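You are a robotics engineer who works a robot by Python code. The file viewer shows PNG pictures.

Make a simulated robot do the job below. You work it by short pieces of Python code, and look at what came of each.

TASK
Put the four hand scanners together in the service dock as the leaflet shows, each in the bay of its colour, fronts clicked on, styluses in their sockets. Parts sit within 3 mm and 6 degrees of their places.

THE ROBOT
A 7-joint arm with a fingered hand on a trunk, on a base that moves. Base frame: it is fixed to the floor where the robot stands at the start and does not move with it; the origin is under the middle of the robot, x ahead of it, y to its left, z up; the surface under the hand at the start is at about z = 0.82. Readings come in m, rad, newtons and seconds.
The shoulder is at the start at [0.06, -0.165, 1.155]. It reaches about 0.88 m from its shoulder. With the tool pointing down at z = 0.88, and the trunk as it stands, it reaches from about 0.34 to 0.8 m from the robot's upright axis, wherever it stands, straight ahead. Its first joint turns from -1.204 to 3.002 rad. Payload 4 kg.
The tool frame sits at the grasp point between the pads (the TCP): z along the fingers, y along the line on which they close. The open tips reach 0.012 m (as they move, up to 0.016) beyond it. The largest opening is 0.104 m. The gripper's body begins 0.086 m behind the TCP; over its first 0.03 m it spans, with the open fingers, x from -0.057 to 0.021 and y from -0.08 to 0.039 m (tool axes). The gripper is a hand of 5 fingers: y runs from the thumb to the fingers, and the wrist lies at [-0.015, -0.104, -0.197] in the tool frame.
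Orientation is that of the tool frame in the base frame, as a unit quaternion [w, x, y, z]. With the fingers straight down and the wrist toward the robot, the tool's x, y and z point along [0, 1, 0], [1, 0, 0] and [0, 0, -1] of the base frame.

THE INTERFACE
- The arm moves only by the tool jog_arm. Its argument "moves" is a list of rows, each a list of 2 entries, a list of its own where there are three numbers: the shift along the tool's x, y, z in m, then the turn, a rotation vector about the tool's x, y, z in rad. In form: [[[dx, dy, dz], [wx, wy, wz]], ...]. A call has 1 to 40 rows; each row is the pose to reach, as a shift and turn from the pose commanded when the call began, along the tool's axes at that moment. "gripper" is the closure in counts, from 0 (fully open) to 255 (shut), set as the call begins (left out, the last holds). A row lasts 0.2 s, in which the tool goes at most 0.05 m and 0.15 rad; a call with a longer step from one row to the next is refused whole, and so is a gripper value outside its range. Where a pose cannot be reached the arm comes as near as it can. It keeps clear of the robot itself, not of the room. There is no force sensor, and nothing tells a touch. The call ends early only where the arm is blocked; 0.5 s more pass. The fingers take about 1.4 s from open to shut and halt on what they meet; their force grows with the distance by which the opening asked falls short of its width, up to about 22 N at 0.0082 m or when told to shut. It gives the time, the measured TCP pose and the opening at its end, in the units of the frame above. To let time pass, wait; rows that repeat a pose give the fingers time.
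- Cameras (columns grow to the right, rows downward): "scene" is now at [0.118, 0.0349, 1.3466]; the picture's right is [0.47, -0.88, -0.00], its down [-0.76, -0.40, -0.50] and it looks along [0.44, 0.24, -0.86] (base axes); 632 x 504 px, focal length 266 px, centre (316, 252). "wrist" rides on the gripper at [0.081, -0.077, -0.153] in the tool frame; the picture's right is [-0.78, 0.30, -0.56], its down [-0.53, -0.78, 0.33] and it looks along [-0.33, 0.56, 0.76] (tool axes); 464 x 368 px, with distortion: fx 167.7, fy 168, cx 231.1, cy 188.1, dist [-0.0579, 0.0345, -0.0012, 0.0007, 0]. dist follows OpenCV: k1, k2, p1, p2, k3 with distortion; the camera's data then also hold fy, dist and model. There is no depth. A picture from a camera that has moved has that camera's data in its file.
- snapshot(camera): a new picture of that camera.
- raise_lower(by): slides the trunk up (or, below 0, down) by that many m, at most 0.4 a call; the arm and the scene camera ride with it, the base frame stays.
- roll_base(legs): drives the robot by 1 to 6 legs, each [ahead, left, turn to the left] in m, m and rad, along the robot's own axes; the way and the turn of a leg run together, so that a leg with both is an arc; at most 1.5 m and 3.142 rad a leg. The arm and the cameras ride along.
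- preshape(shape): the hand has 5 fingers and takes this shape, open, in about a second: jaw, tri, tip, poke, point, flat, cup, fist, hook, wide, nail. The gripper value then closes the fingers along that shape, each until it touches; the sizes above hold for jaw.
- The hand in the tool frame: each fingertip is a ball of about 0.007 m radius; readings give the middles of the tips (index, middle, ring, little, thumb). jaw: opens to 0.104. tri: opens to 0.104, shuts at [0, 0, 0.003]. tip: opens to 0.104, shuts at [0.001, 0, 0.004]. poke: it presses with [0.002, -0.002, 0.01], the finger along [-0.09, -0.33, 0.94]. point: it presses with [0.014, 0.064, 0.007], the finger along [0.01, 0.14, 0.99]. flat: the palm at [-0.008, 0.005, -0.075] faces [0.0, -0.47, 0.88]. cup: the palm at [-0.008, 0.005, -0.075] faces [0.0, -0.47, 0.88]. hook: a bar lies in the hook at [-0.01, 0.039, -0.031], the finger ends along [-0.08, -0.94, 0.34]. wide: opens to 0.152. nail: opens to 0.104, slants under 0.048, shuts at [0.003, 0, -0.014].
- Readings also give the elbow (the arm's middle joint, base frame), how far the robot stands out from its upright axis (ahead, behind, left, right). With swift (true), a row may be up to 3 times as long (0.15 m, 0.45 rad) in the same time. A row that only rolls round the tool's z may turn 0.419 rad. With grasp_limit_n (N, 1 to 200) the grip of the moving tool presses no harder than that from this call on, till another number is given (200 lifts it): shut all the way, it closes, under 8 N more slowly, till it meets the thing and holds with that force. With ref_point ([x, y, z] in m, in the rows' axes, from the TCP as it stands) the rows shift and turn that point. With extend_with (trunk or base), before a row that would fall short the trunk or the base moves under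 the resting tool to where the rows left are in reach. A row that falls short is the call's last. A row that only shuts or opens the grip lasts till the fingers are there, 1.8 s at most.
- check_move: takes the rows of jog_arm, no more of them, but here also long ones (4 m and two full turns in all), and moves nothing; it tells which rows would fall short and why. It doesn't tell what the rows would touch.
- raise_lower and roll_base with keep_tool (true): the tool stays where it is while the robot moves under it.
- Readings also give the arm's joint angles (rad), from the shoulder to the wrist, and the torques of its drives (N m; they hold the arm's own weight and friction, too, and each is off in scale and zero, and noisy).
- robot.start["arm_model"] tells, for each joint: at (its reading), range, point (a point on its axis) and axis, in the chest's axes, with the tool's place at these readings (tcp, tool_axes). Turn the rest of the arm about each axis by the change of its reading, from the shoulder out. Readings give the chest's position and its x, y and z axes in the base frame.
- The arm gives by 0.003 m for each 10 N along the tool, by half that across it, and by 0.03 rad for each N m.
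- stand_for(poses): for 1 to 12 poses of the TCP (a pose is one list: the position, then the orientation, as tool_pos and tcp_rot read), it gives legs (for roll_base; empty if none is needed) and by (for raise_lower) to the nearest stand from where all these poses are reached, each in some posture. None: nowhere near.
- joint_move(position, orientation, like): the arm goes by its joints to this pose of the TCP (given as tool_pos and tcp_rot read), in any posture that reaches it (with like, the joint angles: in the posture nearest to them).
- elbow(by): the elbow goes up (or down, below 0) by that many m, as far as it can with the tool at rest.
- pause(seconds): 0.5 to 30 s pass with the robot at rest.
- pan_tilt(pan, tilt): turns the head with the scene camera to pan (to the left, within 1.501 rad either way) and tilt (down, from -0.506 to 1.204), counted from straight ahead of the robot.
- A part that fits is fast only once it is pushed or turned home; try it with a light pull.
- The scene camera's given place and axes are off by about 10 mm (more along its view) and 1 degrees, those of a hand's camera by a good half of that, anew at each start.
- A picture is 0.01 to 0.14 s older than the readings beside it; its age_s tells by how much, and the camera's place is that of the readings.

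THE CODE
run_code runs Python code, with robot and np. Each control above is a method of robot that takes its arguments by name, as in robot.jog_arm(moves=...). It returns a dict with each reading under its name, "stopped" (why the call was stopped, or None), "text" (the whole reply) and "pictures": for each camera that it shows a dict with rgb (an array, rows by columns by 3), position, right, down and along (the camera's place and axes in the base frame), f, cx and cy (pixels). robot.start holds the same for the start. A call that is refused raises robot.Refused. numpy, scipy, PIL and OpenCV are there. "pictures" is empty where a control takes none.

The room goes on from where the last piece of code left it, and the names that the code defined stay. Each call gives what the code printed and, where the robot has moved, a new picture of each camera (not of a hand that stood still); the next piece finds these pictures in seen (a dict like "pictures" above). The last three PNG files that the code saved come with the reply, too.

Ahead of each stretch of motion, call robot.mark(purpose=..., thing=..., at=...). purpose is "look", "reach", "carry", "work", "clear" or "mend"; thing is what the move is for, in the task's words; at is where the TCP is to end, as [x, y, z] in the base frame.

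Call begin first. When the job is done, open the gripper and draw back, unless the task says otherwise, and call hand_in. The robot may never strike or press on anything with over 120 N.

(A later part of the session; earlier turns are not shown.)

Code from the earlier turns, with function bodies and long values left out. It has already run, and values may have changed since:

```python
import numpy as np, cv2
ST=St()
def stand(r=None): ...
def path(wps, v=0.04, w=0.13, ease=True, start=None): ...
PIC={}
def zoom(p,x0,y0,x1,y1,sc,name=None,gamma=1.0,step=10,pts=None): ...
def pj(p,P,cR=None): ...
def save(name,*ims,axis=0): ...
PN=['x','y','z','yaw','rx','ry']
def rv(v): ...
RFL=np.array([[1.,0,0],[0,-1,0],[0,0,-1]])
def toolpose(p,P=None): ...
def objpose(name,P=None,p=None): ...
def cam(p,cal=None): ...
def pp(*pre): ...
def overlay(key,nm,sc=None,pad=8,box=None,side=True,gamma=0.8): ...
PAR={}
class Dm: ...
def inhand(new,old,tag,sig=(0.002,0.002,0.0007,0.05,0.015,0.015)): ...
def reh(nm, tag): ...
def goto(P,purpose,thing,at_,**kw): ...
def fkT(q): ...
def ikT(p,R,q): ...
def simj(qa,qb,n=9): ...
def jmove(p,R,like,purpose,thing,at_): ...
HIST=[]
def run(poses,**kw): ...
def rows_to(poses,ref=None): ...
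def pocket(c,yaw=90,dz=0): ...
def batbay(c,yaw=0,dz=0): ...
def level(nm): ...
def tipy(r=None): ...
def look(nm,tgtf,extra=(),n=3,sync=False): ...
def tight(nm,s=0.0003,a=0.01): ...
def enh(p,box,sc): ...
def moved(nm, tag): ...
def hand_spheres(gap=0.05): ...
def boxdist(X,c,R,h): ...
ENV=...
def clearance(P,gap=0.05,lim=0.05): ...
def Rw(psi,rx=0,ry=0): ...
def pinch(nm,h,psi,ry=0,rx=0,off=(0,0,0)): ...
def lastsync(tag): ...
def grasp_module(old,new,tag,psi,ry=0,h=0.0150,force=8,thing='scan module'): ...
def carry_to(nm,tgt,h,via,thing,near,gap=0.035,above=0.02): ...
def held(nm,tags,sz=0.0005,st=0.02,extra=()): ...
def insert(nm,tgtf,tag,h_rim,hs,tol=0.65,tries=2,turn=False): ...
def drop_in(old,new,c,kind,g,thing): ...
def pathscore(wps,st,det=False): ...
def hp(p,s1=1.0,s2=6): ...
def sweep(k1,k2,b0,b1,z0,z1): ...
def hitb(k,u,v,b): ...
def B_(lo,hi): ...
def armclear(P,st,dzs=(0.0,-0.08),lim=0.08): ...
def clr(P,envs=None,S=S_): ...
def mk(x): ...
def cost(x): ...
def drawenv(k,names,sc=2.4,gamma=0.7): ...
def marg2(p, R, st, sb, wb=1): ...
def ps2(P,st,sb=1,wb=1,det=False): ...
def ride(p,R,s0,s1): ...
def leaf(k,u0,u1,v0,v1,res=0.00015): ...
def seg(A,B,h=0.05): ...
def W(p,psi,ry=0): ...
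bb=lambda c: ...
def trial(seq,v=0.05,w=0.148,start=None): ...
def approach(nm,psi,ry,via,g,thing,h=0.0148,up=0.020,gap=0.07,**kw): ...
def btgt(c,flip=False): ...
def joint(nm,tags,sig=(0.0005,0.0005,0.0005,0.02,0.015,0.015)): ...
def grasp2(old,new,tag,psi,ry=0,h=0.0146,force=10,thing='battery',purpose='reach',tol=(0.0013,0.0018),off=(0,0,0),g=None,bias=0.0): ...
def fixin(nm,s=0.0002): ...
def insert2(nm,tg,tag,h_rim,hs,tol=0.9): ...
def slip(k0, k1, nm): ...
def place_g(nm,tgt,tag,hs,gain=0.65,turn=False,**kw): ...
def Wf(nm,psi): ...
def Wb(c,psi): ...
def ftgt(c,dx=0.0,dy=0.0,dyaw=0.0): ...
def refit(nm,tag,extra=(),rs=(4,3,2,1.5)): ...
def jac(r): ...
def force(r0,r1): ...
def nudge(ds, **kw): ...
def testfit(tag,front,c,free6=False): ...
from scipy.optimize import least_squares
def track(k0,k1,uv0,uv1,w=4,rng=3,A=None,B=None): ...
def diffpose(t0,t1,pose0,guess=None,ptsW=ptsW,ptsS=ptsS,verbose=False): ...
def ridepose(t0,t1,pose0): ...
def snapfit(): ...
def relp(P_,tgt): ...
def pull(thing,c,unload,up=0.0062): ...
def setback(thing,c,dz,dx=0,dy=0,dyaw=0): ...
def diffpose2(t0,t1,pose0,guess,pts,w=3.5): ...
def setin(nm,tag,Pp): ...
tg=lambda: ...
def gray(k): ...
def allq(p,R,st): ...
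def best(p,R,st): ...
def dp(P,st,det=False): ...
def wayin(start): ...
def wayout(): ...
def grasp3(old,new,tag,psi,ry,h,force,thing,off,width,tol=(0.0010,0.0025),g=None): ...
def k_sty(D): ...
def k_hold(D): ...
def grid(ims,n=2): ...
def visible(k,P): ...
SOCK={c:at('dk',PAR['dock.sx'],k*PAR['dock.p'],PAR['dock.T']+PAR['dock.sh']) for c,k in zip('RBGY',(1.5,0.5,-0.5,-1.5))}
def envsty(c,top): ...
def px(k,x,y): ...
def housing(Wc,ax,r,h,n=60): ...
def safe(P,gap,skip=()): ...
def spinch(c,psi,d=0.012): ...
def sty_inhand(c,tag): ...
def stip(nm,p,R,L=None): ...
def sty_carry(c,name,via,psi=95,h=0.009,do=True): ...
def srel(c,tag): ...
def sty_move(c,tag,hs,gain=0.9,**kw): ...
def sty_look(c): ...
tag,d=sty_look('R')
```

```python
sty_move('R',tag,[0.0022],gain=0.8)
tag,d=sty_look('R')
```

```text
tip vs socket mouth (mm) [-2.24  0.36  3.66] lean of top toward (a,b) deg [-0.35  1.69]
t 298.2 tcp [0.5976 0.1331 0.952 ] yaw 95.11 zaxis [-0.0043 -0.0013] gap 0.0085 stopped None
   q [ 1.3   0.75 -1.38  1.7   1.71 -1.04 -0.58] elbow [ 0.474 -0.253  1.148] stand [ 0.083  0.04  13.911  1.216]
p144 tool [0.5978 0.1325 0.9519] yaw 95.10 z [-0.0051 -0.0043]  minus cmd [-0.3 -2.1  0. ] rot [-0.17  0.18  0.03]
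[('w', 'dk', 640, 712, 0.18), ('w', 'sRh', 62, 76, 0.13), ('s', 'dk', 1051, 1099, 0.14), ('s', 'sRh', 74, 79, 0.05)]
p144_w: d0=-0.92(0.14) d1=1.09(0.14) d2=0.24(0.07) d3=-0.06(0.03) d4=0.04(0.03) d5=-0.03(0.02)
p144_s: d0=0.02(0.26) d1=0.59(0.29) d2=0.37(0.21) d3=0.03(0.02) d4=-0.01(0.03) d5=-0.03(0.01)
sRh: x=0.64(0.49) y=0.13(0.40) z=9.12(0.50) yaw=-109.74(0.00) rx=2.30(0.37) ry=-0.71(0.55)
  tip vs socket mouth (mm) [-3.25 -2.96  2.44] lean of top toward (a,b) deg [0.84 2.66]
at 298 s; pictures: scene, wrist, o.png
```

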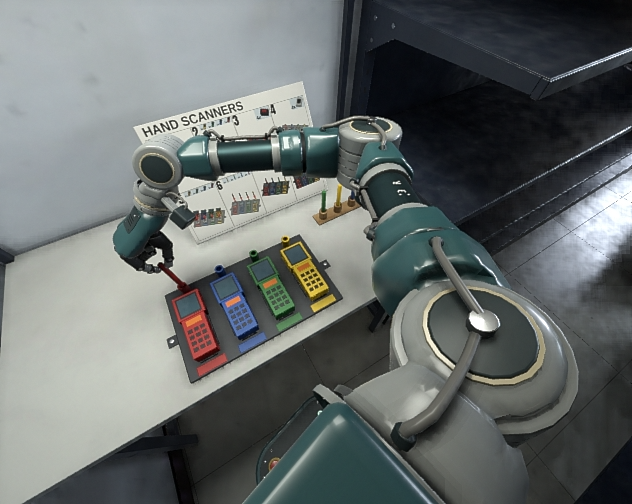

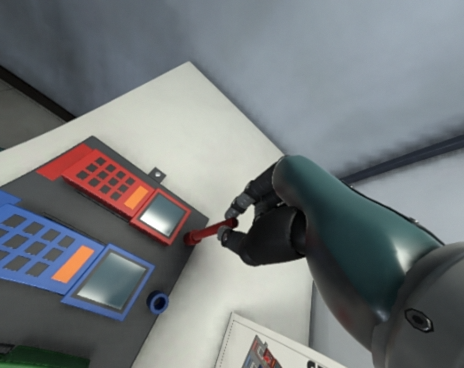

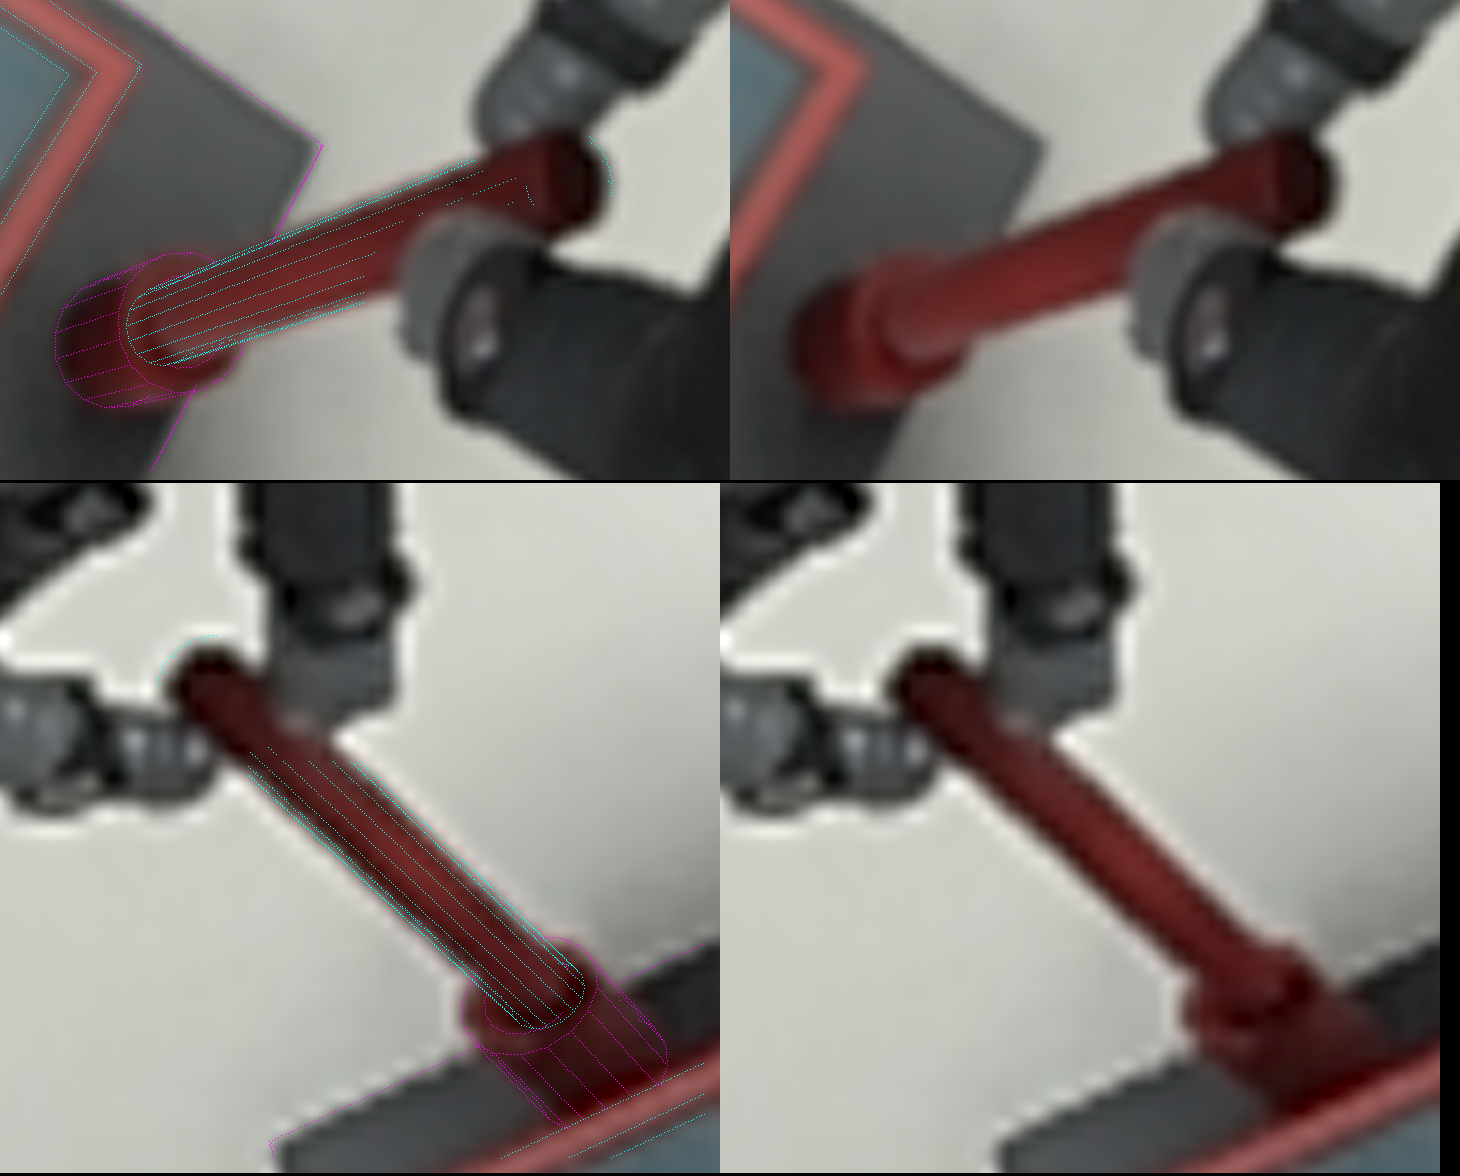

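```python
from scipy.ndimage import map_coordinates
def chan(k,wts): return PIC[k]['rgb'].astype(float)@np.array(wts,float)
def rod_edges(k,top,ax,wts=(0.3,0.59,0.11),ss=np.arange(0.018,0.097,0.002),r=0.0055,minc=35):
    p=PIC[k]; Gy=chan(k,wts); c,Rc=cam(p); out=[]
    for s_ in ss:
        X=top-ax*s_; n=np.cross(ax,X-c); n/=np.linalg.norm(n)
        for sg in (1,-1):
            e=pj(p,X+sg*r*n); tng=pj(p,X+sg*r*n+ax*0.002)-e; tng/=np.linalg.norm(tng); nn=np.array([-tng[1],tng[0]]); nn*=np.sign(nn@(e-pj(p,X)))
            w=np.linalg.norm((e-pj(p,X))@nn); t=np.arange(-min(w,3.0),3.6,0.1)
            pr=np.mean([map_coordinates(Gy,(e+nn*t[:,None]+tng*o_).T[::-1],order=3,prefilter=True) for o_ in (-0.5,0,0.5)],0) if False else np.mean([map_coordinates(Gy,(e+nn*t[:,None]+tng*o_).T[::-1],order=1) for o_ in (-0.5,0,0.5)],0)
            lo=pr[t<-1.2].min() if (t<-1.2).any() else pr[0]; lo=np.interp(-min(w*0.75,1.8),t,pr); hi=pr[t>2.2].mean()
            if hi-lo<minc or pr[t>2.0].std()>12: continue
            j=np.nonzero((pr[:-1]<(lo+hi)/2)&(pr[1:]>=(lo+hi)/2))[0]
            if len(j)!=1: continue
            j=j[0]; t0=t[j]+0.1*((lo+hi)/2-pr[j])/(pr[j+1]-pr[j])
            if abs(t0)<1.8: out.append((s_,sg,e+nn*t0,nn,hi,t0))
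    return out
def rodpose(k,x,z):
    t0,R0_=toolpose(PIC[k[:-1]+'w']); Rt=R0_@RFL; top=t0+Rt@np.array([x[0],x[1],z]); tip=t0+Rt@np.array([x[2],x[3],z-PAR['sty.L']]); ax=top-tip; return top,ax/np.linalg.norm(ax),tip
def rodfit(keys,x0,z,wts=(0.3,0.59,0.11),hmin=130,sig0=(0.0008,0.0008,0.004,0.004),verbose=True):
    x=np.array(x0,float); pr=x.copy()
    for it in range(3):
        E={}
        for k in keys:
            top,ax,_=rodpose(k,x,z); E[k]=[e for e in rod_edges(k,top,ax,wts) if e[4]>hmin]
        def f(v,det=False):
            o={}
            for k in keys:
                top,ax,_=rodpose(k,v[:4],z); c=cam(PIC[k])[0]; rr=[]
                for s_,sg,uv,nn,hi,t0 in E[k]:
                    X=top-ax*s_; n=np.cross(ax,X-c); n/=np.linalg.norm(n); rr.append((uv-pj(PIC[k],X+sg*0.0055*n))@nn-v[4+(k[-1]=='s')])
                o[k]=np.array(rr)
            if det: return o
            return np.concatenate([o[k]/0.25 for k in keys]+[(v[:4]-pr)/sig0,v[4:]/0.3])
        s=least_squares(f,np.r_[x,0,0],loss='soft_l1',x_scale=[1e-3]*4+[0.1]*2); x=s.x[:4]
    sd=np.sqrt(np.diag(np.linalg.inv(s.jac.T@s.jac))); o=f(s.x,True)
    if verbose: print('rod in hand top/tip xy',(x*1000).round(2),'±',(sd[:4]*1000).round(2),'edge bias',s.x[4:].round(2),{k:(sum(e[1]>0 for e in E[k]),sum(e[1]<0 for e in E[k]),round(float(np.std(o[k])),2) if len(o[k]) else None) for k in keys})
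    return x,E
x0=np.array([0.0004,0.0004,-0.0005,0.0023]); zR=0.0084
for ks in (['p142_w','p142_s'],['p143_w','p143_s'],['p144_w','p144_s'],['p142_w','p142_s','p143_w','p143_s','p144_w','p144_s']):
    xR,E=rodfit(ks,x0,zR); print('   tip at p144',((rodpose('p144_w',xR,zR)[2]-SOCK['R'])*1000).round(2))
ims=[]
for k,bx,sc_ in (('p144_w',(180,210,245,252),10),('p144_s',(152,256,197,298),10)):
    ims.append(zoom(PIC[k],*bx,sc_,gamma=0.7,pts=[e[2] for e in E[k]]))
save('o.png',grid(ims))
```

```text
rod in hand top/tip xy [-0.41 -0.14  0.21  2.12] ± [0.4  0.25 0.39 0.21] edge bias [ 0.02 -0.15] {'p142_w': (23, 26, 0.05), 'p142_s': (37, 34, 0.08)}
   tip at p144 [-1.77 -0.81  1.61]
rod in hand top/tip xy [ 0.08 -0.02  1.47  3.55] ± [0.45 0.26 0.56 0.26] edge bias [ 0.05 -0.11] {'p143_w': (17, 20, 0.08), 'p143_s': (40, 33, 0.41)}
   tip at p144 [-2.9  -2.34  1.63]
rod in hand top/tip xy [ 0.04 -0.34  1.7   3.71] ± [0.47 0.28 0.59 0.27] edge bias [ 0.05 -0.11] {'p144_w': (17, 18, 0.06), 'p144_s': (35, 33, 0.25)}
   tip at p144 [-3.12 -2.53  1.63]
rod in hand top/tip xy [-0.15 -0.18  1.14  3.11] ± [0.29 0.18 0.33 0.18] edge bias [ 0.04 -0.12] {'p142_w': (22, 26, 0.09), 'p142_s': (36, 35, 0.24), 'p143_w': (17, 20, 0.06), 'p143_s': (40, 34, 0.39), 'p144_w': (17, 18, 0.11), 'p144_s': (35, 33, 0.3)}
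   tip at p144 [-2.62 -1.88  1.63]
at 298 s; pictures: o.png
```

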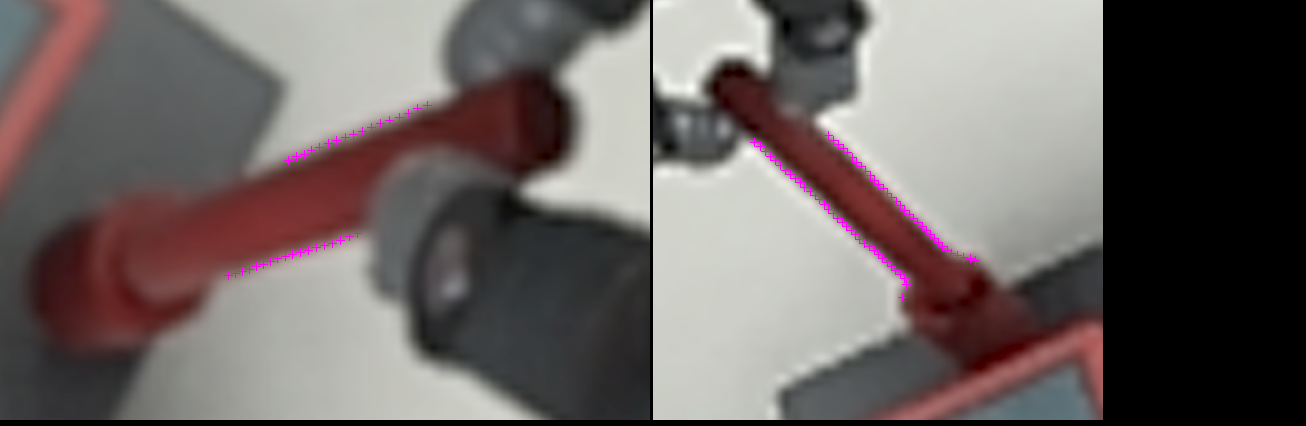

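```python
_re=rod_edges
def rod_edges(k,top,ax,wts=(0.3,0.59,0.11),**kw):
    h=top[2]-0.0996*ax[2]-0.8593
    smax=min(0.097,0.0996+h-(0.019 if k[-1]=='s' else 0.020)) if abs(top[0]-0.598)<0.02 else 0.06
    return _re(k,top,ax,wts,ss=np.arange(0.018,smax,0.002),**kw)
for ks in (['p142_w','p142_s'],['p143_w','p143_s'],['p144_w','p144_s'],['p142_w','p142_s','p143_w','p143_s','p144_w','p144_s']):
    xR,E=rodfit(ks,x0,zR); print('   tip at p144',((rodpose('p144_w',xR,zR)[2]-SOCK['R'])*1000).round(2))
for k in ('p141_w','p142_w','p143_w','p144_w'): print(k,PIC[k]['r']['fingertips'][0],PIC[k]['r']['fingertips'][4])
save('o.png',grid([zoom(PIC[k],180,210,248,255,10,gamma=0.7) for k in ('p141_w','p142_w','p143_w','p144_w')]))
```

```text
rod in hand top/tip xy [-0.52 -0.23  0.34  2.24] ± [0.42 0.27 0.42 0.23] edge bias [ 0.02 -0.14] {'p142_w': (23, 24, 0.05), 'p142_s': (35, 30, 0.05)}
   tip at p144 [-1.9  -0.95  1.62]
rod in hand top/tip xy [ 0.02 -0.11  1.49  3.61] ± [0.46 0.27 0.57 0.28] edge bias [ 0.05 -0.15] {'p143_w': (17, 20, 0.08), 'p143_s': (33, 28, 0.05)}
   tip at p144 [-2.92 -2.41  1.63]
rod in hand top/tip xy [ 0.17 -0.19  1.5   3.5 ] ± [0.46 0.29 0.58 0.29] edge bias [ 0.05 -0.13] {'p144_w': (17, 18, 0.06), 'p144_s': (33, 26, 0.05)}
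   tip at p144 [-2.94 -2.3   1.63]
rod in hand top/tip xy [-0.11 -0.16  1.06  3.05] ± [0.3  0.19 0.34 0.19] edge bias [ 0.04 -0.14] {'p142_w': (22, 25, 0.09), 'p142_s': (35, 31, 0.19), 'p143_w': (17, 21, 0.11), 'p143_s': (33, 28, 0.13), 'p144_w': (17, 18, 0.11), 'p144_s': (32, 26, 0.09)}
   tip at p144 [-2.54 -1.81  1.62]
p141_w [0.0013, 0.0107, 0.0044] [0.0001, -0.0107, 0.0026]
p142_w [0.0013, 0.0107, 0.0044] [0.0001, -0.0107, 0.0026]
p143_w [0.0013, 0.0107, 0.0044] [0.0018, -0.0105, 0.0034]
p144_w [0.0013, 0.0107, 0.0044] [0.0018, -0.0105, 0.0034]
at 298 s; pictures: o.png
```

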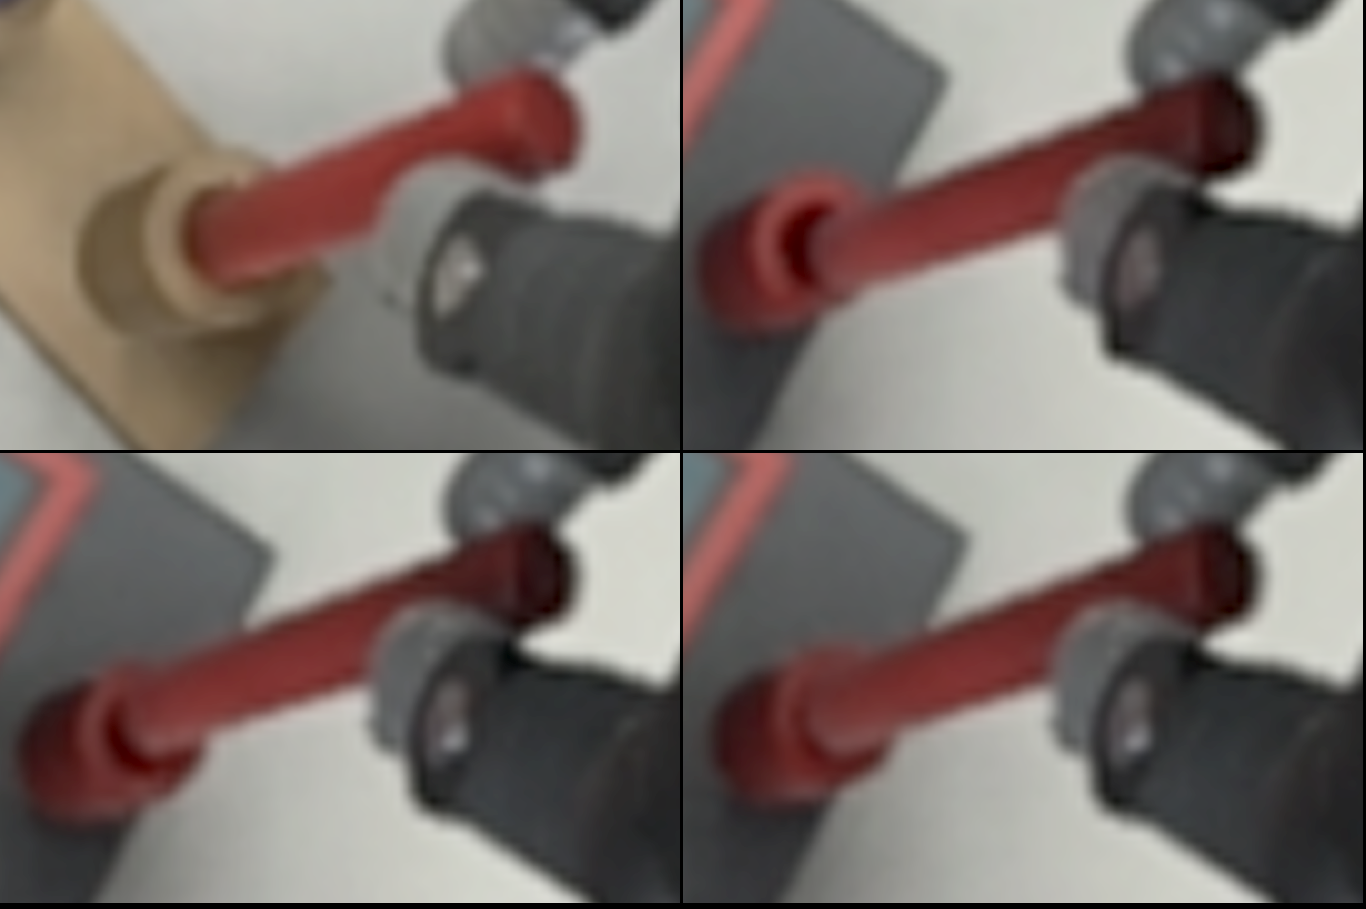

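```python
prev=None
for i,h in enumerate(HIST):
    if h['tag'] is None: prev=None; continue
    p,R=toolpose(PIC[h['tag']+'_w']); cp,cR=h['path'][-1]; 
    if prev is not None:
        dc=(cp-h['path'][0][0]); da=p-prev[0]
        if np.linalg.norm(dc)<0.02:
            q1=np.array(h['r']['joint angles']); 
            print(h['tag'],len(h['path'])-1,'cmd',(dc*1000).round(1),'act',(da*1000).round(1),'err',((da-dc)*1000).round(1),'res',((p-cp)*1000).round(1),'dq',((q1-h['q0'])*1000).round(0).astype(int))
    else: pass
    prev=(p,R)
print(len(HIST),HIST[-1]['path'][-1][0],ST.cmd[0])
```

```text
p28 2 cmd [-1.1 -0.6 -4.8] act [-0.7 -0.8 -5. ] err [ 0.4 -0.2 -0.2] res [ 0.6 -0.2  2.1] dq [-12  -5  -6  -5   0  12  -9]
p29 2 cmd [-0.3  0.3 -5.9] act [-0.6 -0.  -5.3] err [-0.4 -0.3  0.6] res [ 0.2 -0.5  2.7] dq [-11  -5  -3  -9   4  13 -10]
p34 2 cmd [-0.4  2.6 -1.8] act [-0.2  3.4 -1.1] err [0.2 0.8 0.7] res [-0.1 -0.7  1.7] dq [ -3 -11   0   2  -3   3   6]
p35 2 cmd [-0.3 -0.7 -0.8] act [-0.1 -0.  -0.6] err [0.2 0.7 0.3] res [0.1 0.  2. ] dq [0 0 0 0 0 0 0]
p36 2 cmd [-0.2 -0.7 -5.4] act [-0.7  0.3 -5.2] err [-0.5  1.   0.2] res [-0.4  1.   2.1] dq [-11  -5  -9  -4  -5  25  10]
p39 3 cmd [  0.2  -1.2 -17.8] act [  0.1  -1.2 -17.9] err [-0.1 -0.  -0.1] res [ 0.3  1.2 -0.3] dq [ 52 -18 -68 -28   0  30 -29]
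p41 2 cmd [ 1.7  3.2 -4. ] act [ 1.7  2.8 -5.1] err [ 0.  -0.5 -1.1] res [-0.2 -1.5  1.7] dq [ -4 -14 -12  -5   8  20  -7]
p42 2 cmd [ 0.1  0.4 -5.4] act [ 0.4  1.2 -5.1] err [0.2 0.8 0.2] res [ 0.  -0.7  1.9] dq [ -7 -10 -16  -9  13  19  -9]
p48 3 cmd [  7.1   2.7 -16. ] act [  5.8   2.4 -17.3] err [-1.3 -0.3 -1.3] res [ 107.2 -175.8    1.2] dq [125   1 -61 -84 -49 -32 -45]
p51 2 cmd [ 0.3 -0.9 -6.8] act [ 1.3 -1.5 -5.4] err [ 1.  -0.6  1.4] res [ -73.1 -128.8    3.1] dq [ 16  -2 -21 -17   0   2 -17]
p52 2 cmd [-1.2  0.2 -2.3] act [-1.3 -0.1 -3.1] err [-0.1 -0.3 -0.8] res [ -73.2 -129.1    2.3] dq [ 2  3 -5  0  0  2 -4]
p53 2 cmd [ 0.1  0.8 -2.9] act [ 0.3  1.1 -2. ] err [0.2 0.3 0.9] res [ -73.  -128.8    3.2] dq [  7  -1 -11  -4  -2   3  -2]
p56 3 cmd [  0.6   0.4 -15.2] act [  1.    0.4 -11.8] err [0.4 0.1 3.3] res [ -82.2 -163.2    2. ] dq [-50 -20  -9 -14  64  32 -42]
p58 1 cmd [-0.1 -3.5 -2.8] act [-0.8 -2.5 -2.5] err [-0.7  1.   0.3] res [ -82.9 -162.2    2.4] dq [-14  -4  -1  -7  17  -2 -16]
p61 2 cmd [ -2.8   1.  -10.1] act [ -3.8   1.1 -10.3] err [-1.   0.1 -0.1] res [ -76.2 -103.3    2.9] dq [ 33   6 -52  -6 -48   3  12]
p62 2 cmd [0.9 0.8 0.4] act [0.7 1.2 0.4] err [-0.2  0.4 -0. ] res [ -76.3 -102.9    2.9] dq [ 0 -4  5  2  1 -3  4]
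p63 3 cmd [ 0.8 -0.6 -6.7] act [ 0.6 -0.7 -7.2] err [-0.2 -0.1 -0.5] res [ -76.6 -103.     2.4] dq [ 20  -5 -30 -16 -21   7   5]
p67 1 cmd [-0.1 -0.7  3. ] act [-0.5 -1.3  3.9] err [-0.4 -0.7  0.9] res [  54.5 -146.3   -0.4] dq [  7   8   1  12   4   2 -12]
p70 2 cmd [ 1.1 -0.3 -5. ] act [ 1.   0.1 -3.2] err [-0.2  0.4  1.8] res [-27.9 -96.1   0.3] dq [  0 -10  -9 -14   5  10  -8]
p71 3 cmd [-0.1 -0.6 -8.7] act [ 0.9 -1.1 -8.1] err [ 0.9 -0.5  0.6] res [-27.  -96.6   0.9] dq [-91 -23  54  -9  28  42 -25]
p77 2 cmd [-1.9 -1.3 -7.4] act [-1.1 -0.3 -6.7] err [0.7 1.1 0.7] res [-50.2 -99.3   1.9] dq [ 14  -3 -26 -17  14  -9 -47]
p78 3 cmd [-0.9 -0.6 -8.4] act [-1.4  0.3 -8.5] err [-0.5  0.9 -0.1] res [-50.7 -98.4   1.8] dq [  8  -7 -36 -13  -3  21 -16]
p82 1 cmd [-0.4 -1.6 -1.8] act [-0.  -1.4 -3. ] err [ 0.4  0.1 -1.2] res [  47.3 -107.5   -0.8] dq [-12   7   0   0 -24  13  -2]
p85 2 cmd [ 2.3 -0.5 -7.9] act [ 3.5 -2.3 -7.5] err [ 1.2 -1.8  0.4] res [ -2.2 -95.1   0.3] dq [-14 -16  -7 -23   9  21 -20]
p86 2 cmd [-1.3  0.4 -2.2] act [-0.5  1.1 -2.3] err [ 0.7  0.7 -0.1] res [ -1.4 -94.5   0.2] dq [-5 -5 -4 -1 -9 10  6]
p87 3 cmd [-1.1 -0.4 -4.3] act [-0.7  0.6 -5.2] err [ 0.4  1.  -0.9] res [ -1.  -93.5  -0.7] dq [-12  -9  -9  -6 -10  16   3]
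p93 2 cmd [ 0.2  0.8 -7.9] act [-0.1  1.2 -6. ] err [-0.3  0.5  2. ] res [ -76.9 -112.4    2.3] dq [  1  -7 -21  -4   3  18 -10]
p94 3 cmd [  0.4  -0.2 -10.2] act [  1.    0.  -10.9] err [ 0.7  0.2 -0.7] res [ -76.2 -112.2    1.6] dq [  5 -18 -36 -19  12  26 -23]
p95 4 cmd [ 0.1 -0.  -8. ] act [ 0.7 -0.7 -2.9] err [ 0.6 -0.7  5.1] res [ -75.6 -112.9    6.7] dq [  6 -12 -18 -17  13   3 -19]
p96 2 cmd [-0.   0.  -3.5] act [ 0.1  0.3 -0.4] err [0.1 0.3 3.1] res [ -75.5 -112.6    9.8] dq [ 0 -2 -5 -4  3  5 -3]
p97 4 cmd [ 0.  -0.1 12.8] act [0.9 0.  2.7] err [  0.9   0.1 -10.1] res [ -74.6 -112.5   -0.4] dq [ -9   9  23  16 -10  -8  17]
p106 2 cmd [-1.6  2.3 -1.7] act [-0.1  2.6 -1.3] err [1.4 0.3 0.4] res [  -0.6 -104.    -1.1] dq [ -3  -5  -2   2 -10   7  11]
p107 2 cmd [-1.1  0.7 -2.5] act [-1.2  1.  -1.4] err [-0.   0.3  1. ] res [  -0.6 -103.7   -0.1] dq [ -4  -5  -2   2 -11   7  10]
p108 3 cmd [ 0.2  0.3 -8.1] act [-0.5  0.9 -9.2] err [-0.7  0.5 -1. ] res [  -1.3 -103.1   -1.1] dq [-17 -14 -10 -14  -8  22  -7]
p118 3 cmd [-1.1  1.4 -2.8] act [-1.1 -0.5 -1.7] err [ 0.1 -1.9  1.1] res [ -27.  -105.7    0.6] dq [-17  35 -12  52 -73  93   3]
p119 2 cmd [-0.2  2.3 -2.5] act [ 0.7  2.9 -2.1] err [0.9 0.6 0.3] res [ -26.1 -105.2    1. ] dq [ -7  -9  -2   2 -19  24  32]
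p120 2 cmd [ 0.  -0.4 -1. ] act [-0.3  0.1 -1.6] err [-0.4  0.4 -0.6] res [ -26.5 -104.7    0.4] dq [  5  -7  -4 -14  29 -24 -53]
p121 3 cmd [-0.1  0.1 -6.2] act [ 0.1 -0.8 -6.1] err [ 0.2 -0.9  0.1] res [ -26.2 -105.6    0.5] dq [ -9 -10 -14  -9   2  21 -12]
p129 1 cmd [ 0.8  0.  -2.1] act [ 1.3 -1.2 -1.3] err [ 0.5 -1.2  0.8] res [-149.2 -507.4    3.9] dq [ -2  -9   0 -17   2   5  -6]
p132 2 cmd [-0.5  0.4 -6.1] act [-2.1 -0.1 -5.1] err [-1.6 -0.5  1. ] res [   4.6 -343.2    0.5] dq [-10  -2  -2  -2  -3  10  -7]
p133 1 cmd [ 1.3  1.2 -1.5] act [ 1.8  1.9 -0.8] err [0.5 0.7 0.6] res [   5.1 -342.6    1.2] dq [ -2 -10   0 -12   2  -7  -9]
p134 3 cmd [ 1.  -0.5 -7.7] act [ 0.3 -1.5 -7.9] err [-0.6 -1.1 -0.2] res [   4.4 -343.7    0.9] dq [-15  -6   0 -12   0   9 -16]
p144 1 cmd [ 1.7  0.5 -1.5] act [ 0.8 -1.9 -1.3] err [-0.9 -2.4  0.2] res [  94.5 -370.    -0.7] dq [-2  0  0 -7  2 -4 -7]
104 [0.5027 0.503  0.9528] [0.5982 0.1346 0.9519]
at 298 s; pictures: none, as the robot has not moved
```

```python
def sty_look(c,x0,z,wts=(0.3,0.59,0.11),hmin=130,more=()):
    tag=snapfit(); ks=[tag+'_w',tag+'_s']
    x,E=rodfit(ks,x0,z,wts,hmin); top,ax,tip=rodpose(tag+'_w',x,z); print('   this pair: tip vs mouth',((tip-SOCK[c])*1000).round(2),'lean',np.degrees(ax[:2]).round(1))
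    top,ax,tip=rodpose(tag+'_w',x0,z); print('   with the earlier in-hand pose',((tip-SOCK[c])*1000).round(2),'tips',ST.r['fingertips'][0],ST.r['fingertips'][4])
    ims=[]
    for k,w in ((ks[0],17),(ks[1],13)):
        u,v=pj(PIC[k],SOCK[c]+[0,0,0.004]); sc_=340/w; ims.append(zoom(PIC[k],u-w,v-w,u+w,v+w,sc_,gamma=0.6))
    ov=[]
    for im,(k,w) in zip(ims,((ks[0],17),(ks[1],13))):
        u,v=pj(PIC[k],SOCK[c]+[0,0,0.004]); sc_=340/w; im=im.copy(); th=np.linspace(0,2*np.pi,50); ring=np.c_[np.cos(th),np.sin(th),0*th]
        for X,col in ((SOCK[c]+0.00663*ring,(0,255,255)),(SOCK[c]+0.0101*ring,(0,255,255)),(rodpose(tag+'_w',x,z)[2]+0.0055*ring,(255,255,255))):
            for a_,b_ in pj(PIC[k],X): cv2.circle(im,(int((a_-u+w)*sc_),int((b_-v+w)*sc_)),1,col,-1)
        ov.append(im)
    save('o.png',grid(ims+ov)); return tag,x
lastsync(tag); nudge([(0.0022,0.0016,0.0001)])
tag,x=sty_look('R',xR,zR)
```

```text
t 298.9 tcp [0.5995 0.1349 0.9515] yaw 95.11 zaxis [-0.0043 -0.0013] gap 0.0076 stopped None
   q [ 1.3   0.74 -1.38  1.68  1.71 -1.04 -0.59] elbow [ 0.475 -0.251  1.147] stand [ 0.083  0.04  13.911  1.216]
p145 tool [0.5994 0.1351 0.9509] yaw 95.09 z [-0.0048 -0.0036]  minus cmd [ 0.   0.5 -1.3] rot [ 0.1  -0.06  0.02]
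[('w', 'dk', 610, 695, 0.22), ('s', 'dk', 1045, 1085, 0.14)]
p145_w: d0=-0.28(0.12) d1=0.82(0.10) d2=1.38(0.08) d3=-0.14(0.02) d4=0.04(0.03) d5=-0.02(0.02)
p145_s: d0=0.10(0.26) d1=0.72(0.29) d2=0.20(0.21) d3=0.04(0.02) d4=-0.01(0.03) d5=-0.05(0.01)
rod in hand top/tip xy [-0.55  0.01  0.88  2.46] ± [0.44 0.28 0.51 0.29] edge bias [ 0.05 -0.18] {'p145_w': (20, 21, 0.05), 'p145_s': (31, 26, 0.04)}
   this pair: tip vs mouth [-0.5   1.79  1.16] lean [1.  1.8]
   with the earlier in-hand pose [-0.63  1.18  1.16] tips [0.0013, 0.0107, 0.0044] [0.0009, -0.0107, 0.003]
at 299 s; pictures: scene, wrist, o.png
```

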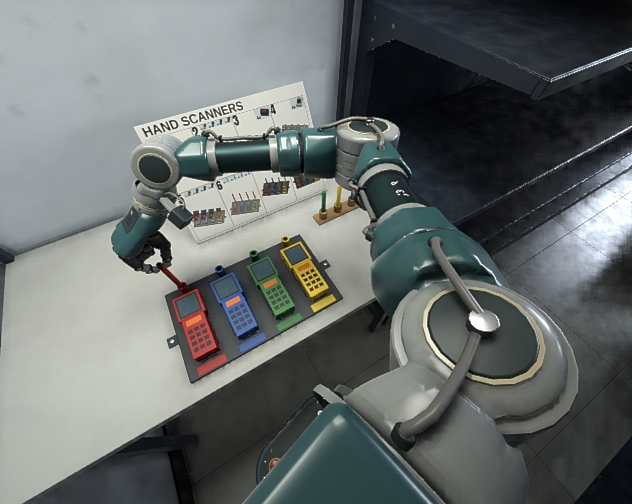

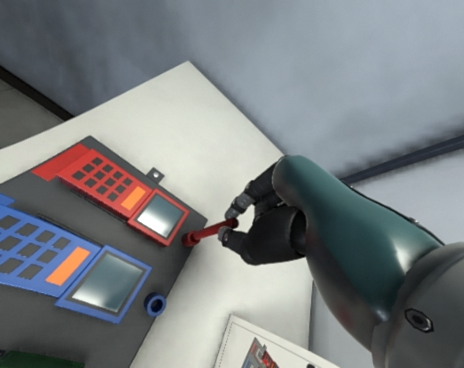

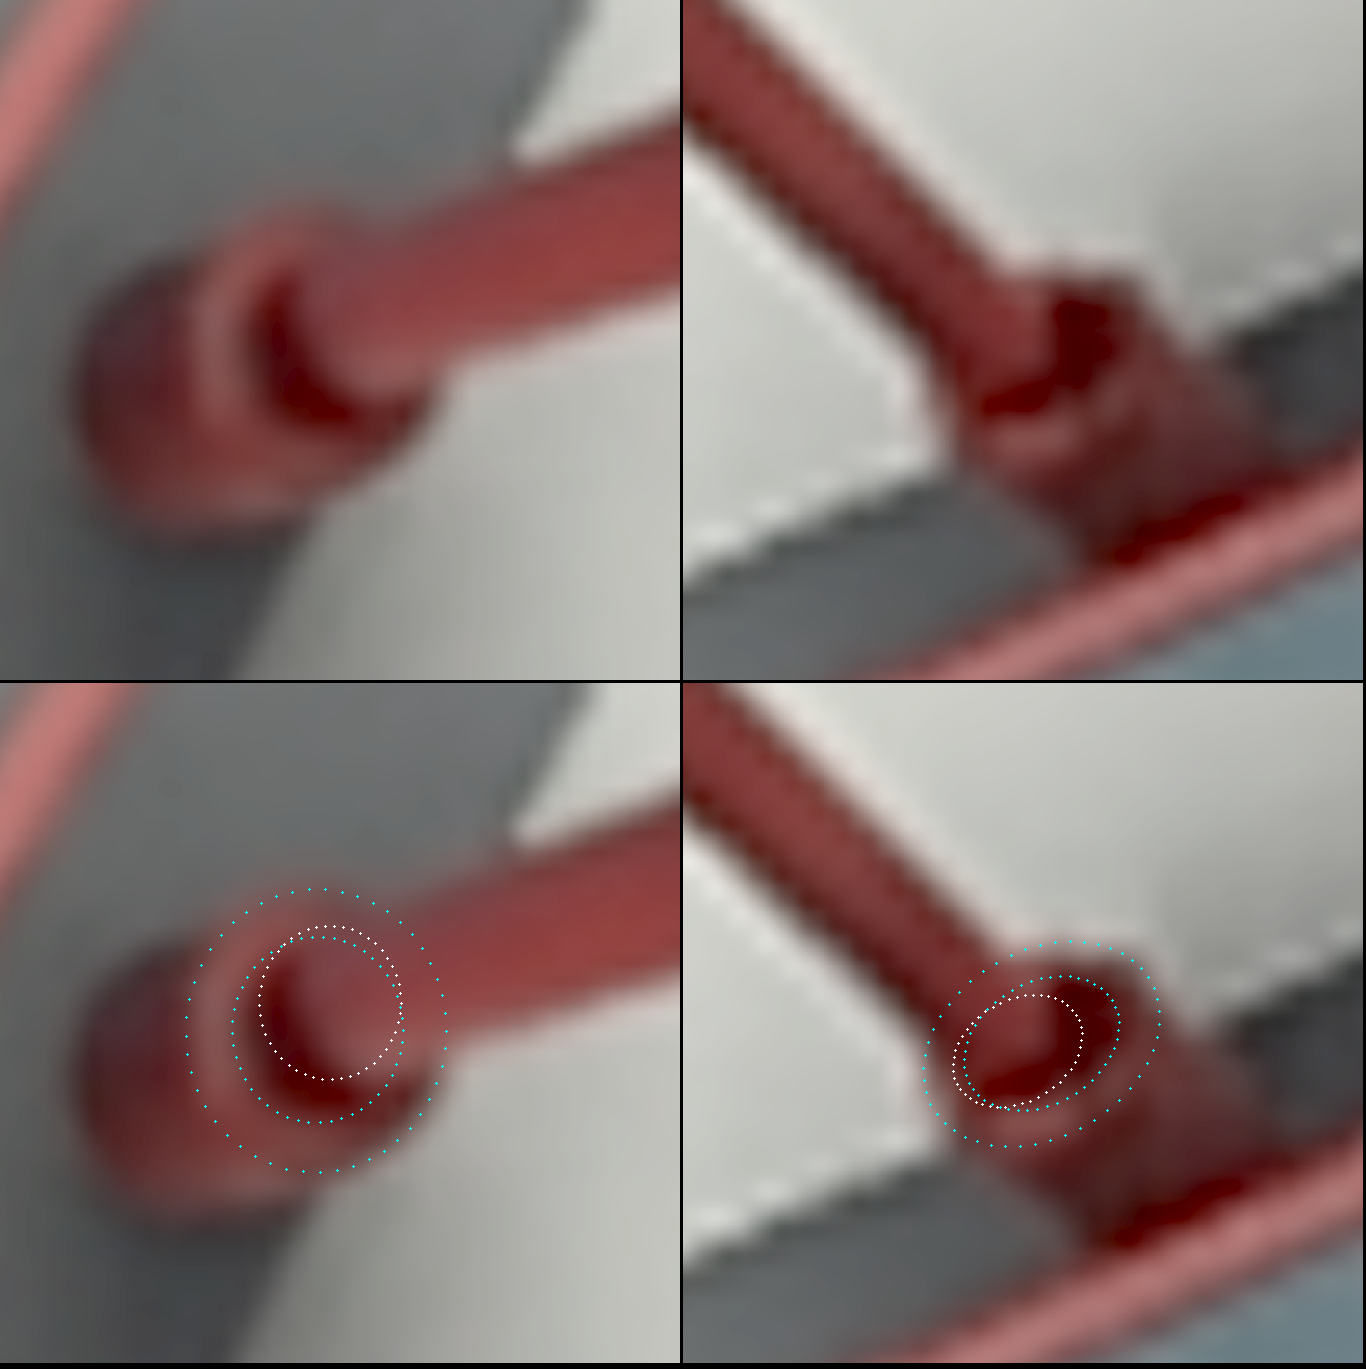

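```python
lastsync(tag); r0=ST.r; nudge([(0.0005,-0.0008,-0.001),(0.0005,-0.0008,-0.0045),(0.0005,-0.0008,-0.009)])
tag,x=sty_look('R',xR,zR); F=force(r0,ST.r)
save('o2.png',grid([zoom(PIC[k],180,210,248,255,10,gamma=0.7) for k in ('p145_w',tag+'_w')]))
```

```text
t 299.8 tcp [0.5997 0.1349 0.943 ] yaw 95.11 zaxis [-0.0043 -0.0013] gap 0.0076 stopped None
   q [ 1.28  0.74 -1.39  1.68  1.7  -1.02 -0.59] elbow [ 0.475 -0.252  1.142] stand [ 0.083  0.04  13.911  1.216]
p146 tool [0.5988 0.135  0.9425] yaw 95.02 z [-0.0057 -0.0029]  minus cmd [-0.8 -0.2 -0.2] rot [ 0.17  0.02 -0.06]
[('w', 'dk', 594, 688, 0.19), ('s', 'dk', 1044, 1093, 0.13)]
p146_w: d0=1.64(0.12) d1=0.23(0.11) d2=0.74(0.07) d3=-0.11(0.02) d4=0.00(0.03) d5=0.02(0.02)
p146_s: d0=0.09(0.26) d1=0.69(0.29) d2=0.29(0.21) d3=0.03(0.02) d4=-0.01(0.03) d5=-0.04(0.01)
rod in hand top/tip xy [-0.67 -0.24  0.47  2.52] ± [0.5  0.31 0.71 0.37] edge bias [ 0.06 -0.2 ] {'p146_w': (17, 13, 0.04), 'p146_s': (27, 23, 0.04)}
   this pair: tip vs mouth [ 0.29  1.18 -7.81] lean [0.8 1.9]
   with the earlier in-hand pose [-0.25  0.59 -7.8 ] tips [0.0013, 0.0107, 0.0044] [0.0009, -0.0107, 0.003]
force on the part (N) [ 0.6  1.1 -1.6] torque [-0.01  0.01 -0.04]  z-levers [ 0.46 -0.04  0.41  0.09  0.06  0.08  0.01] dtau [-0.43 -0.23 -0.42  0.14 -0.18  0.15  0.08]
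at 300 s; pictures: scene, wrist, o.png, o2.png
```

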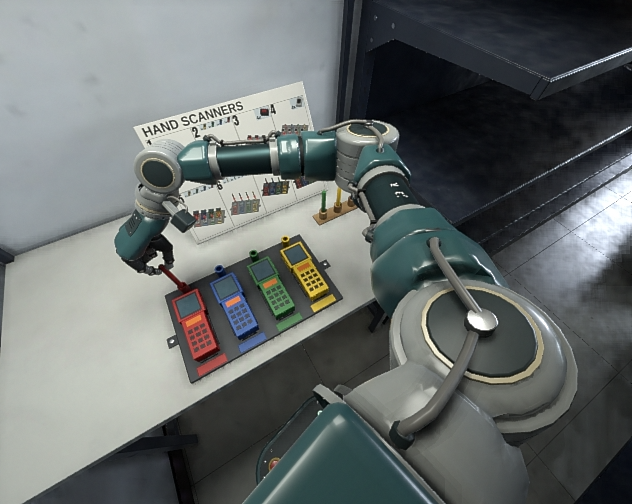

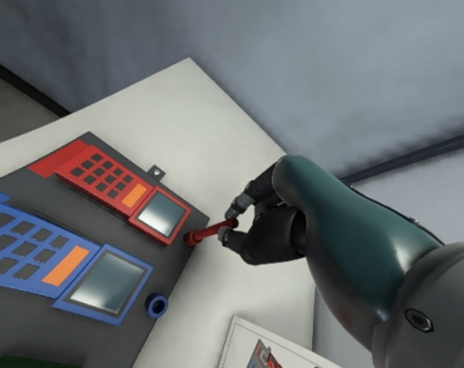

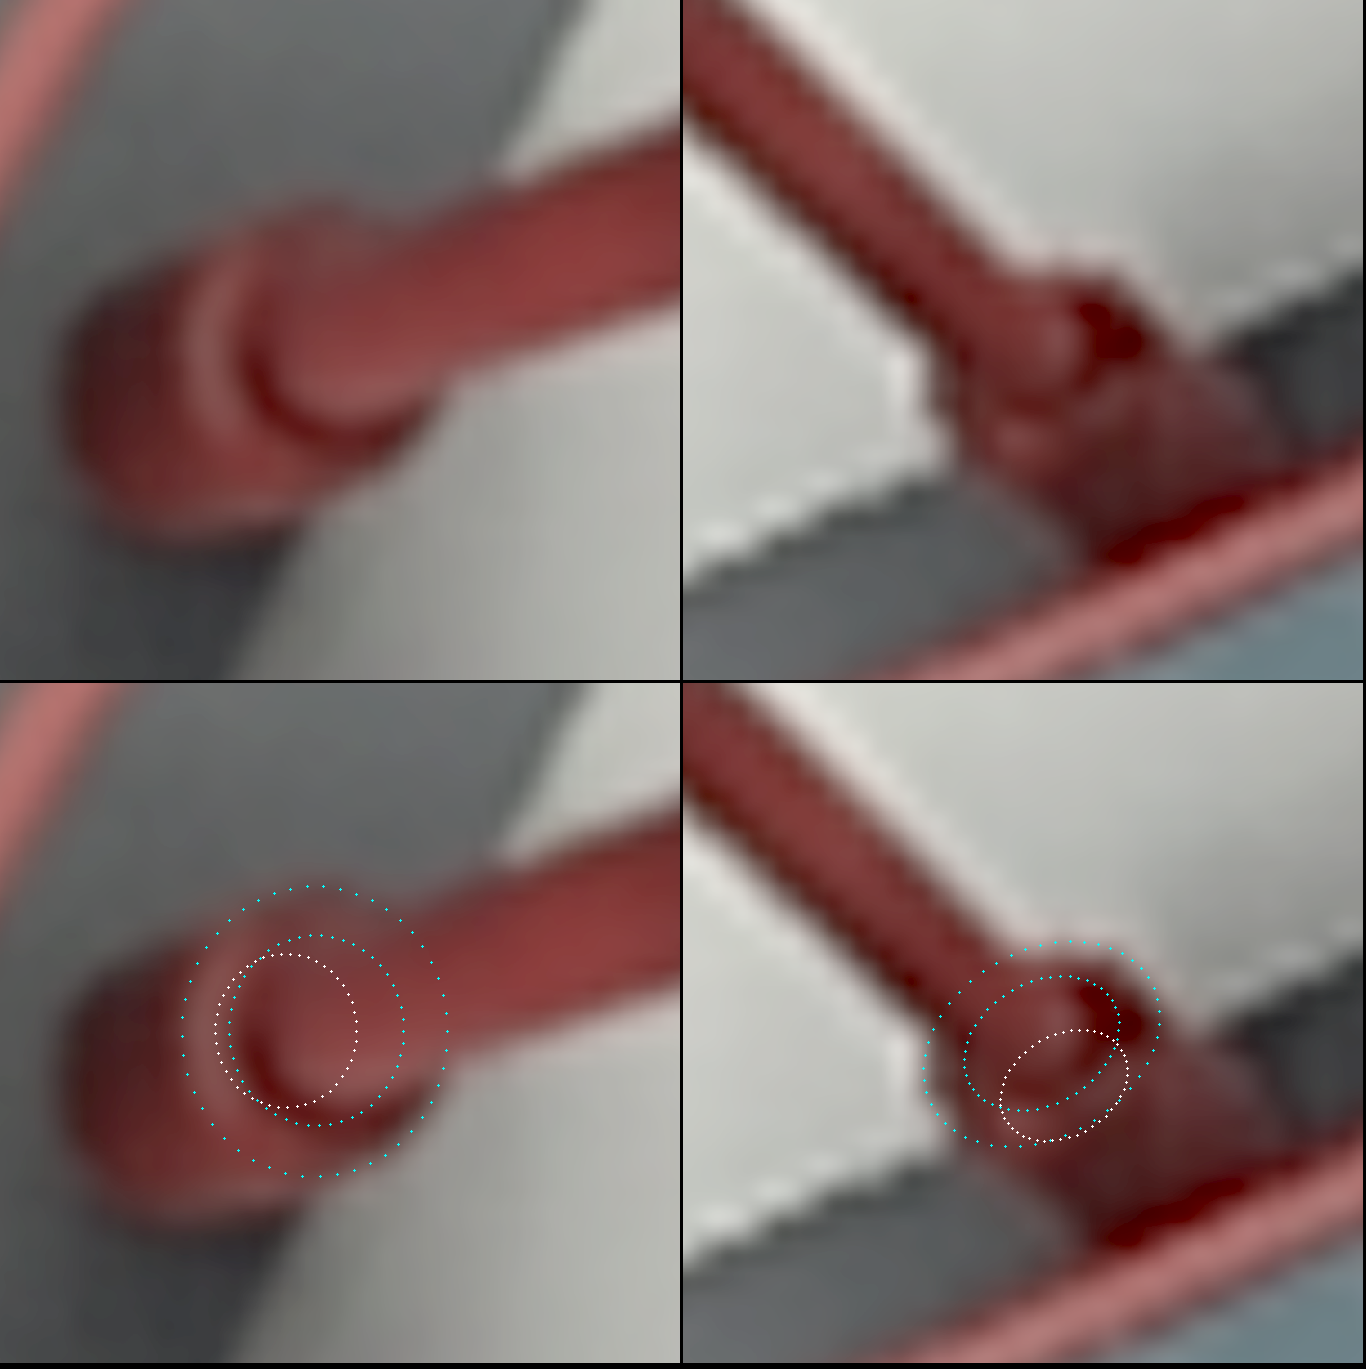

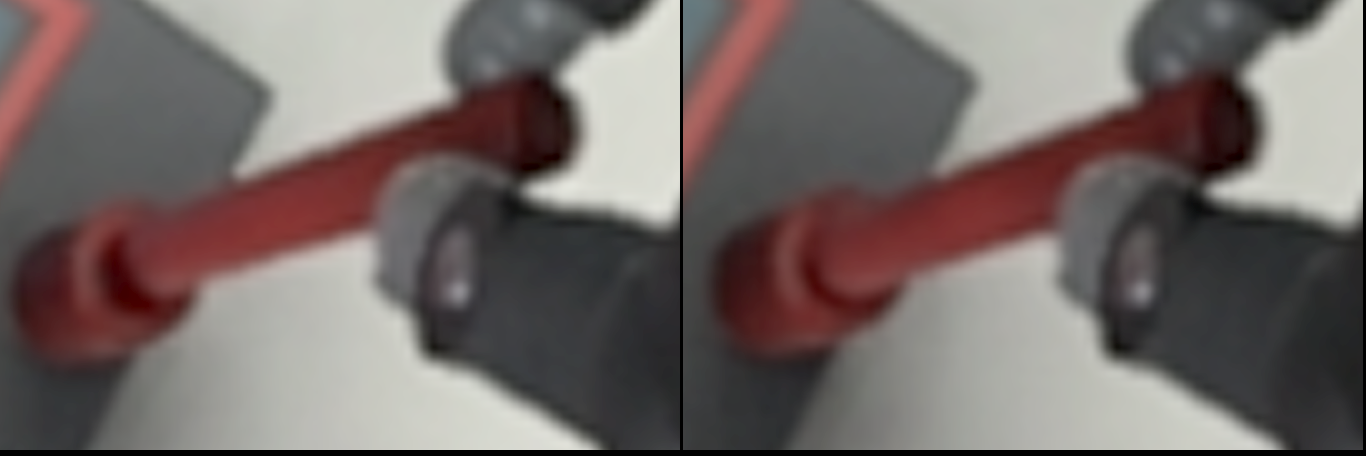

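```python
lastsync(tag); r0=ST.r; t_prev=tag
nudge([(-0.0001,-0.0004,-0.004),(-0.0002,-0.0008,-0.011),(-0.0003,-0.0011,-0.017),(-0.0003,-0.0012,-0.0205)])
tag,x=sty_look('R',xR,zR); F=force(r0,ST.r)
save('o.png',grid([zoom(PIC[k],180,205,248,255,10,gamma=0.7) for k in (t_prev+'_w',tag+'_w')]+[zoom(PIC[k],140,250,208,300,10,gamma=0.7) for k in (t_prev+'_s',tag+'_s')]))
```

```text
t 301.0 tcp [0.5989 0.1345 0.9222] yaw 95.11 zaxis [-0.0043 -0.0013] gap 0.0076 stopped None
   q [ 1.24  0.74 -1.39  1.66  1.68 -1.   -0.62] elbow [ 0.47  -0.25   1.135] stand [ 0.083  0.04  13.911  1.216]
p147 tool [0.5991 0.1346 0.9218] yaw 95.05 z [-0.0054 -0.0023]  minus cmd [-0.1  0.4 -0.4] rot [ 0.15 -0.02  0.02]
[('w', 'dk', 591, 699, 0.23), ('s', 'dk', 1042, 1086, 0.13)]
p147_w: d0=-0.45(0.11) d1=-0.19(0.11) d2=1.06(0.07) d3=-0.07(0.03) d4=0.08(0.03) d5=0.02(0.02)
p147_s: d0=0.12(0.26) d1=0.69(0.29) d2=0.32(0.21) d3=0.03(0.02) d4=-0.01(0.03) d5=-0.03(0.02)
rod in hand top/tip xy [-0.48 -0.67 -0.67  3.09] ± [0.65 0.46 1.26 0.77] edge bias [ 0.05 -0.15] {'p147_w': (10, 4, 0.05), 'p147_s': (17, 12, 0.05)}
   this pair: tip vs mouth [  0.65  -0.07 -28.01] lean [0.1 2.3]
   with the earlier in-hand pose [ -1.07  -0.18 -28.  ] tips [0.0013, 0.0107, 0.0044] [0.0, -0.0108, 0.0024]
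force on the part (N) [-0.3 -0.4  0.6] torque [0.02 0.01 0.03]  z-levers [ 0.46 -0.04  0.4   0.1   0.06  0.08  0.01] dtau [-0.38  0.31  0.39 -0.32  0.18 -0.04 -0.07]
at 301 s; pictures: scene, wrist, o.png
```

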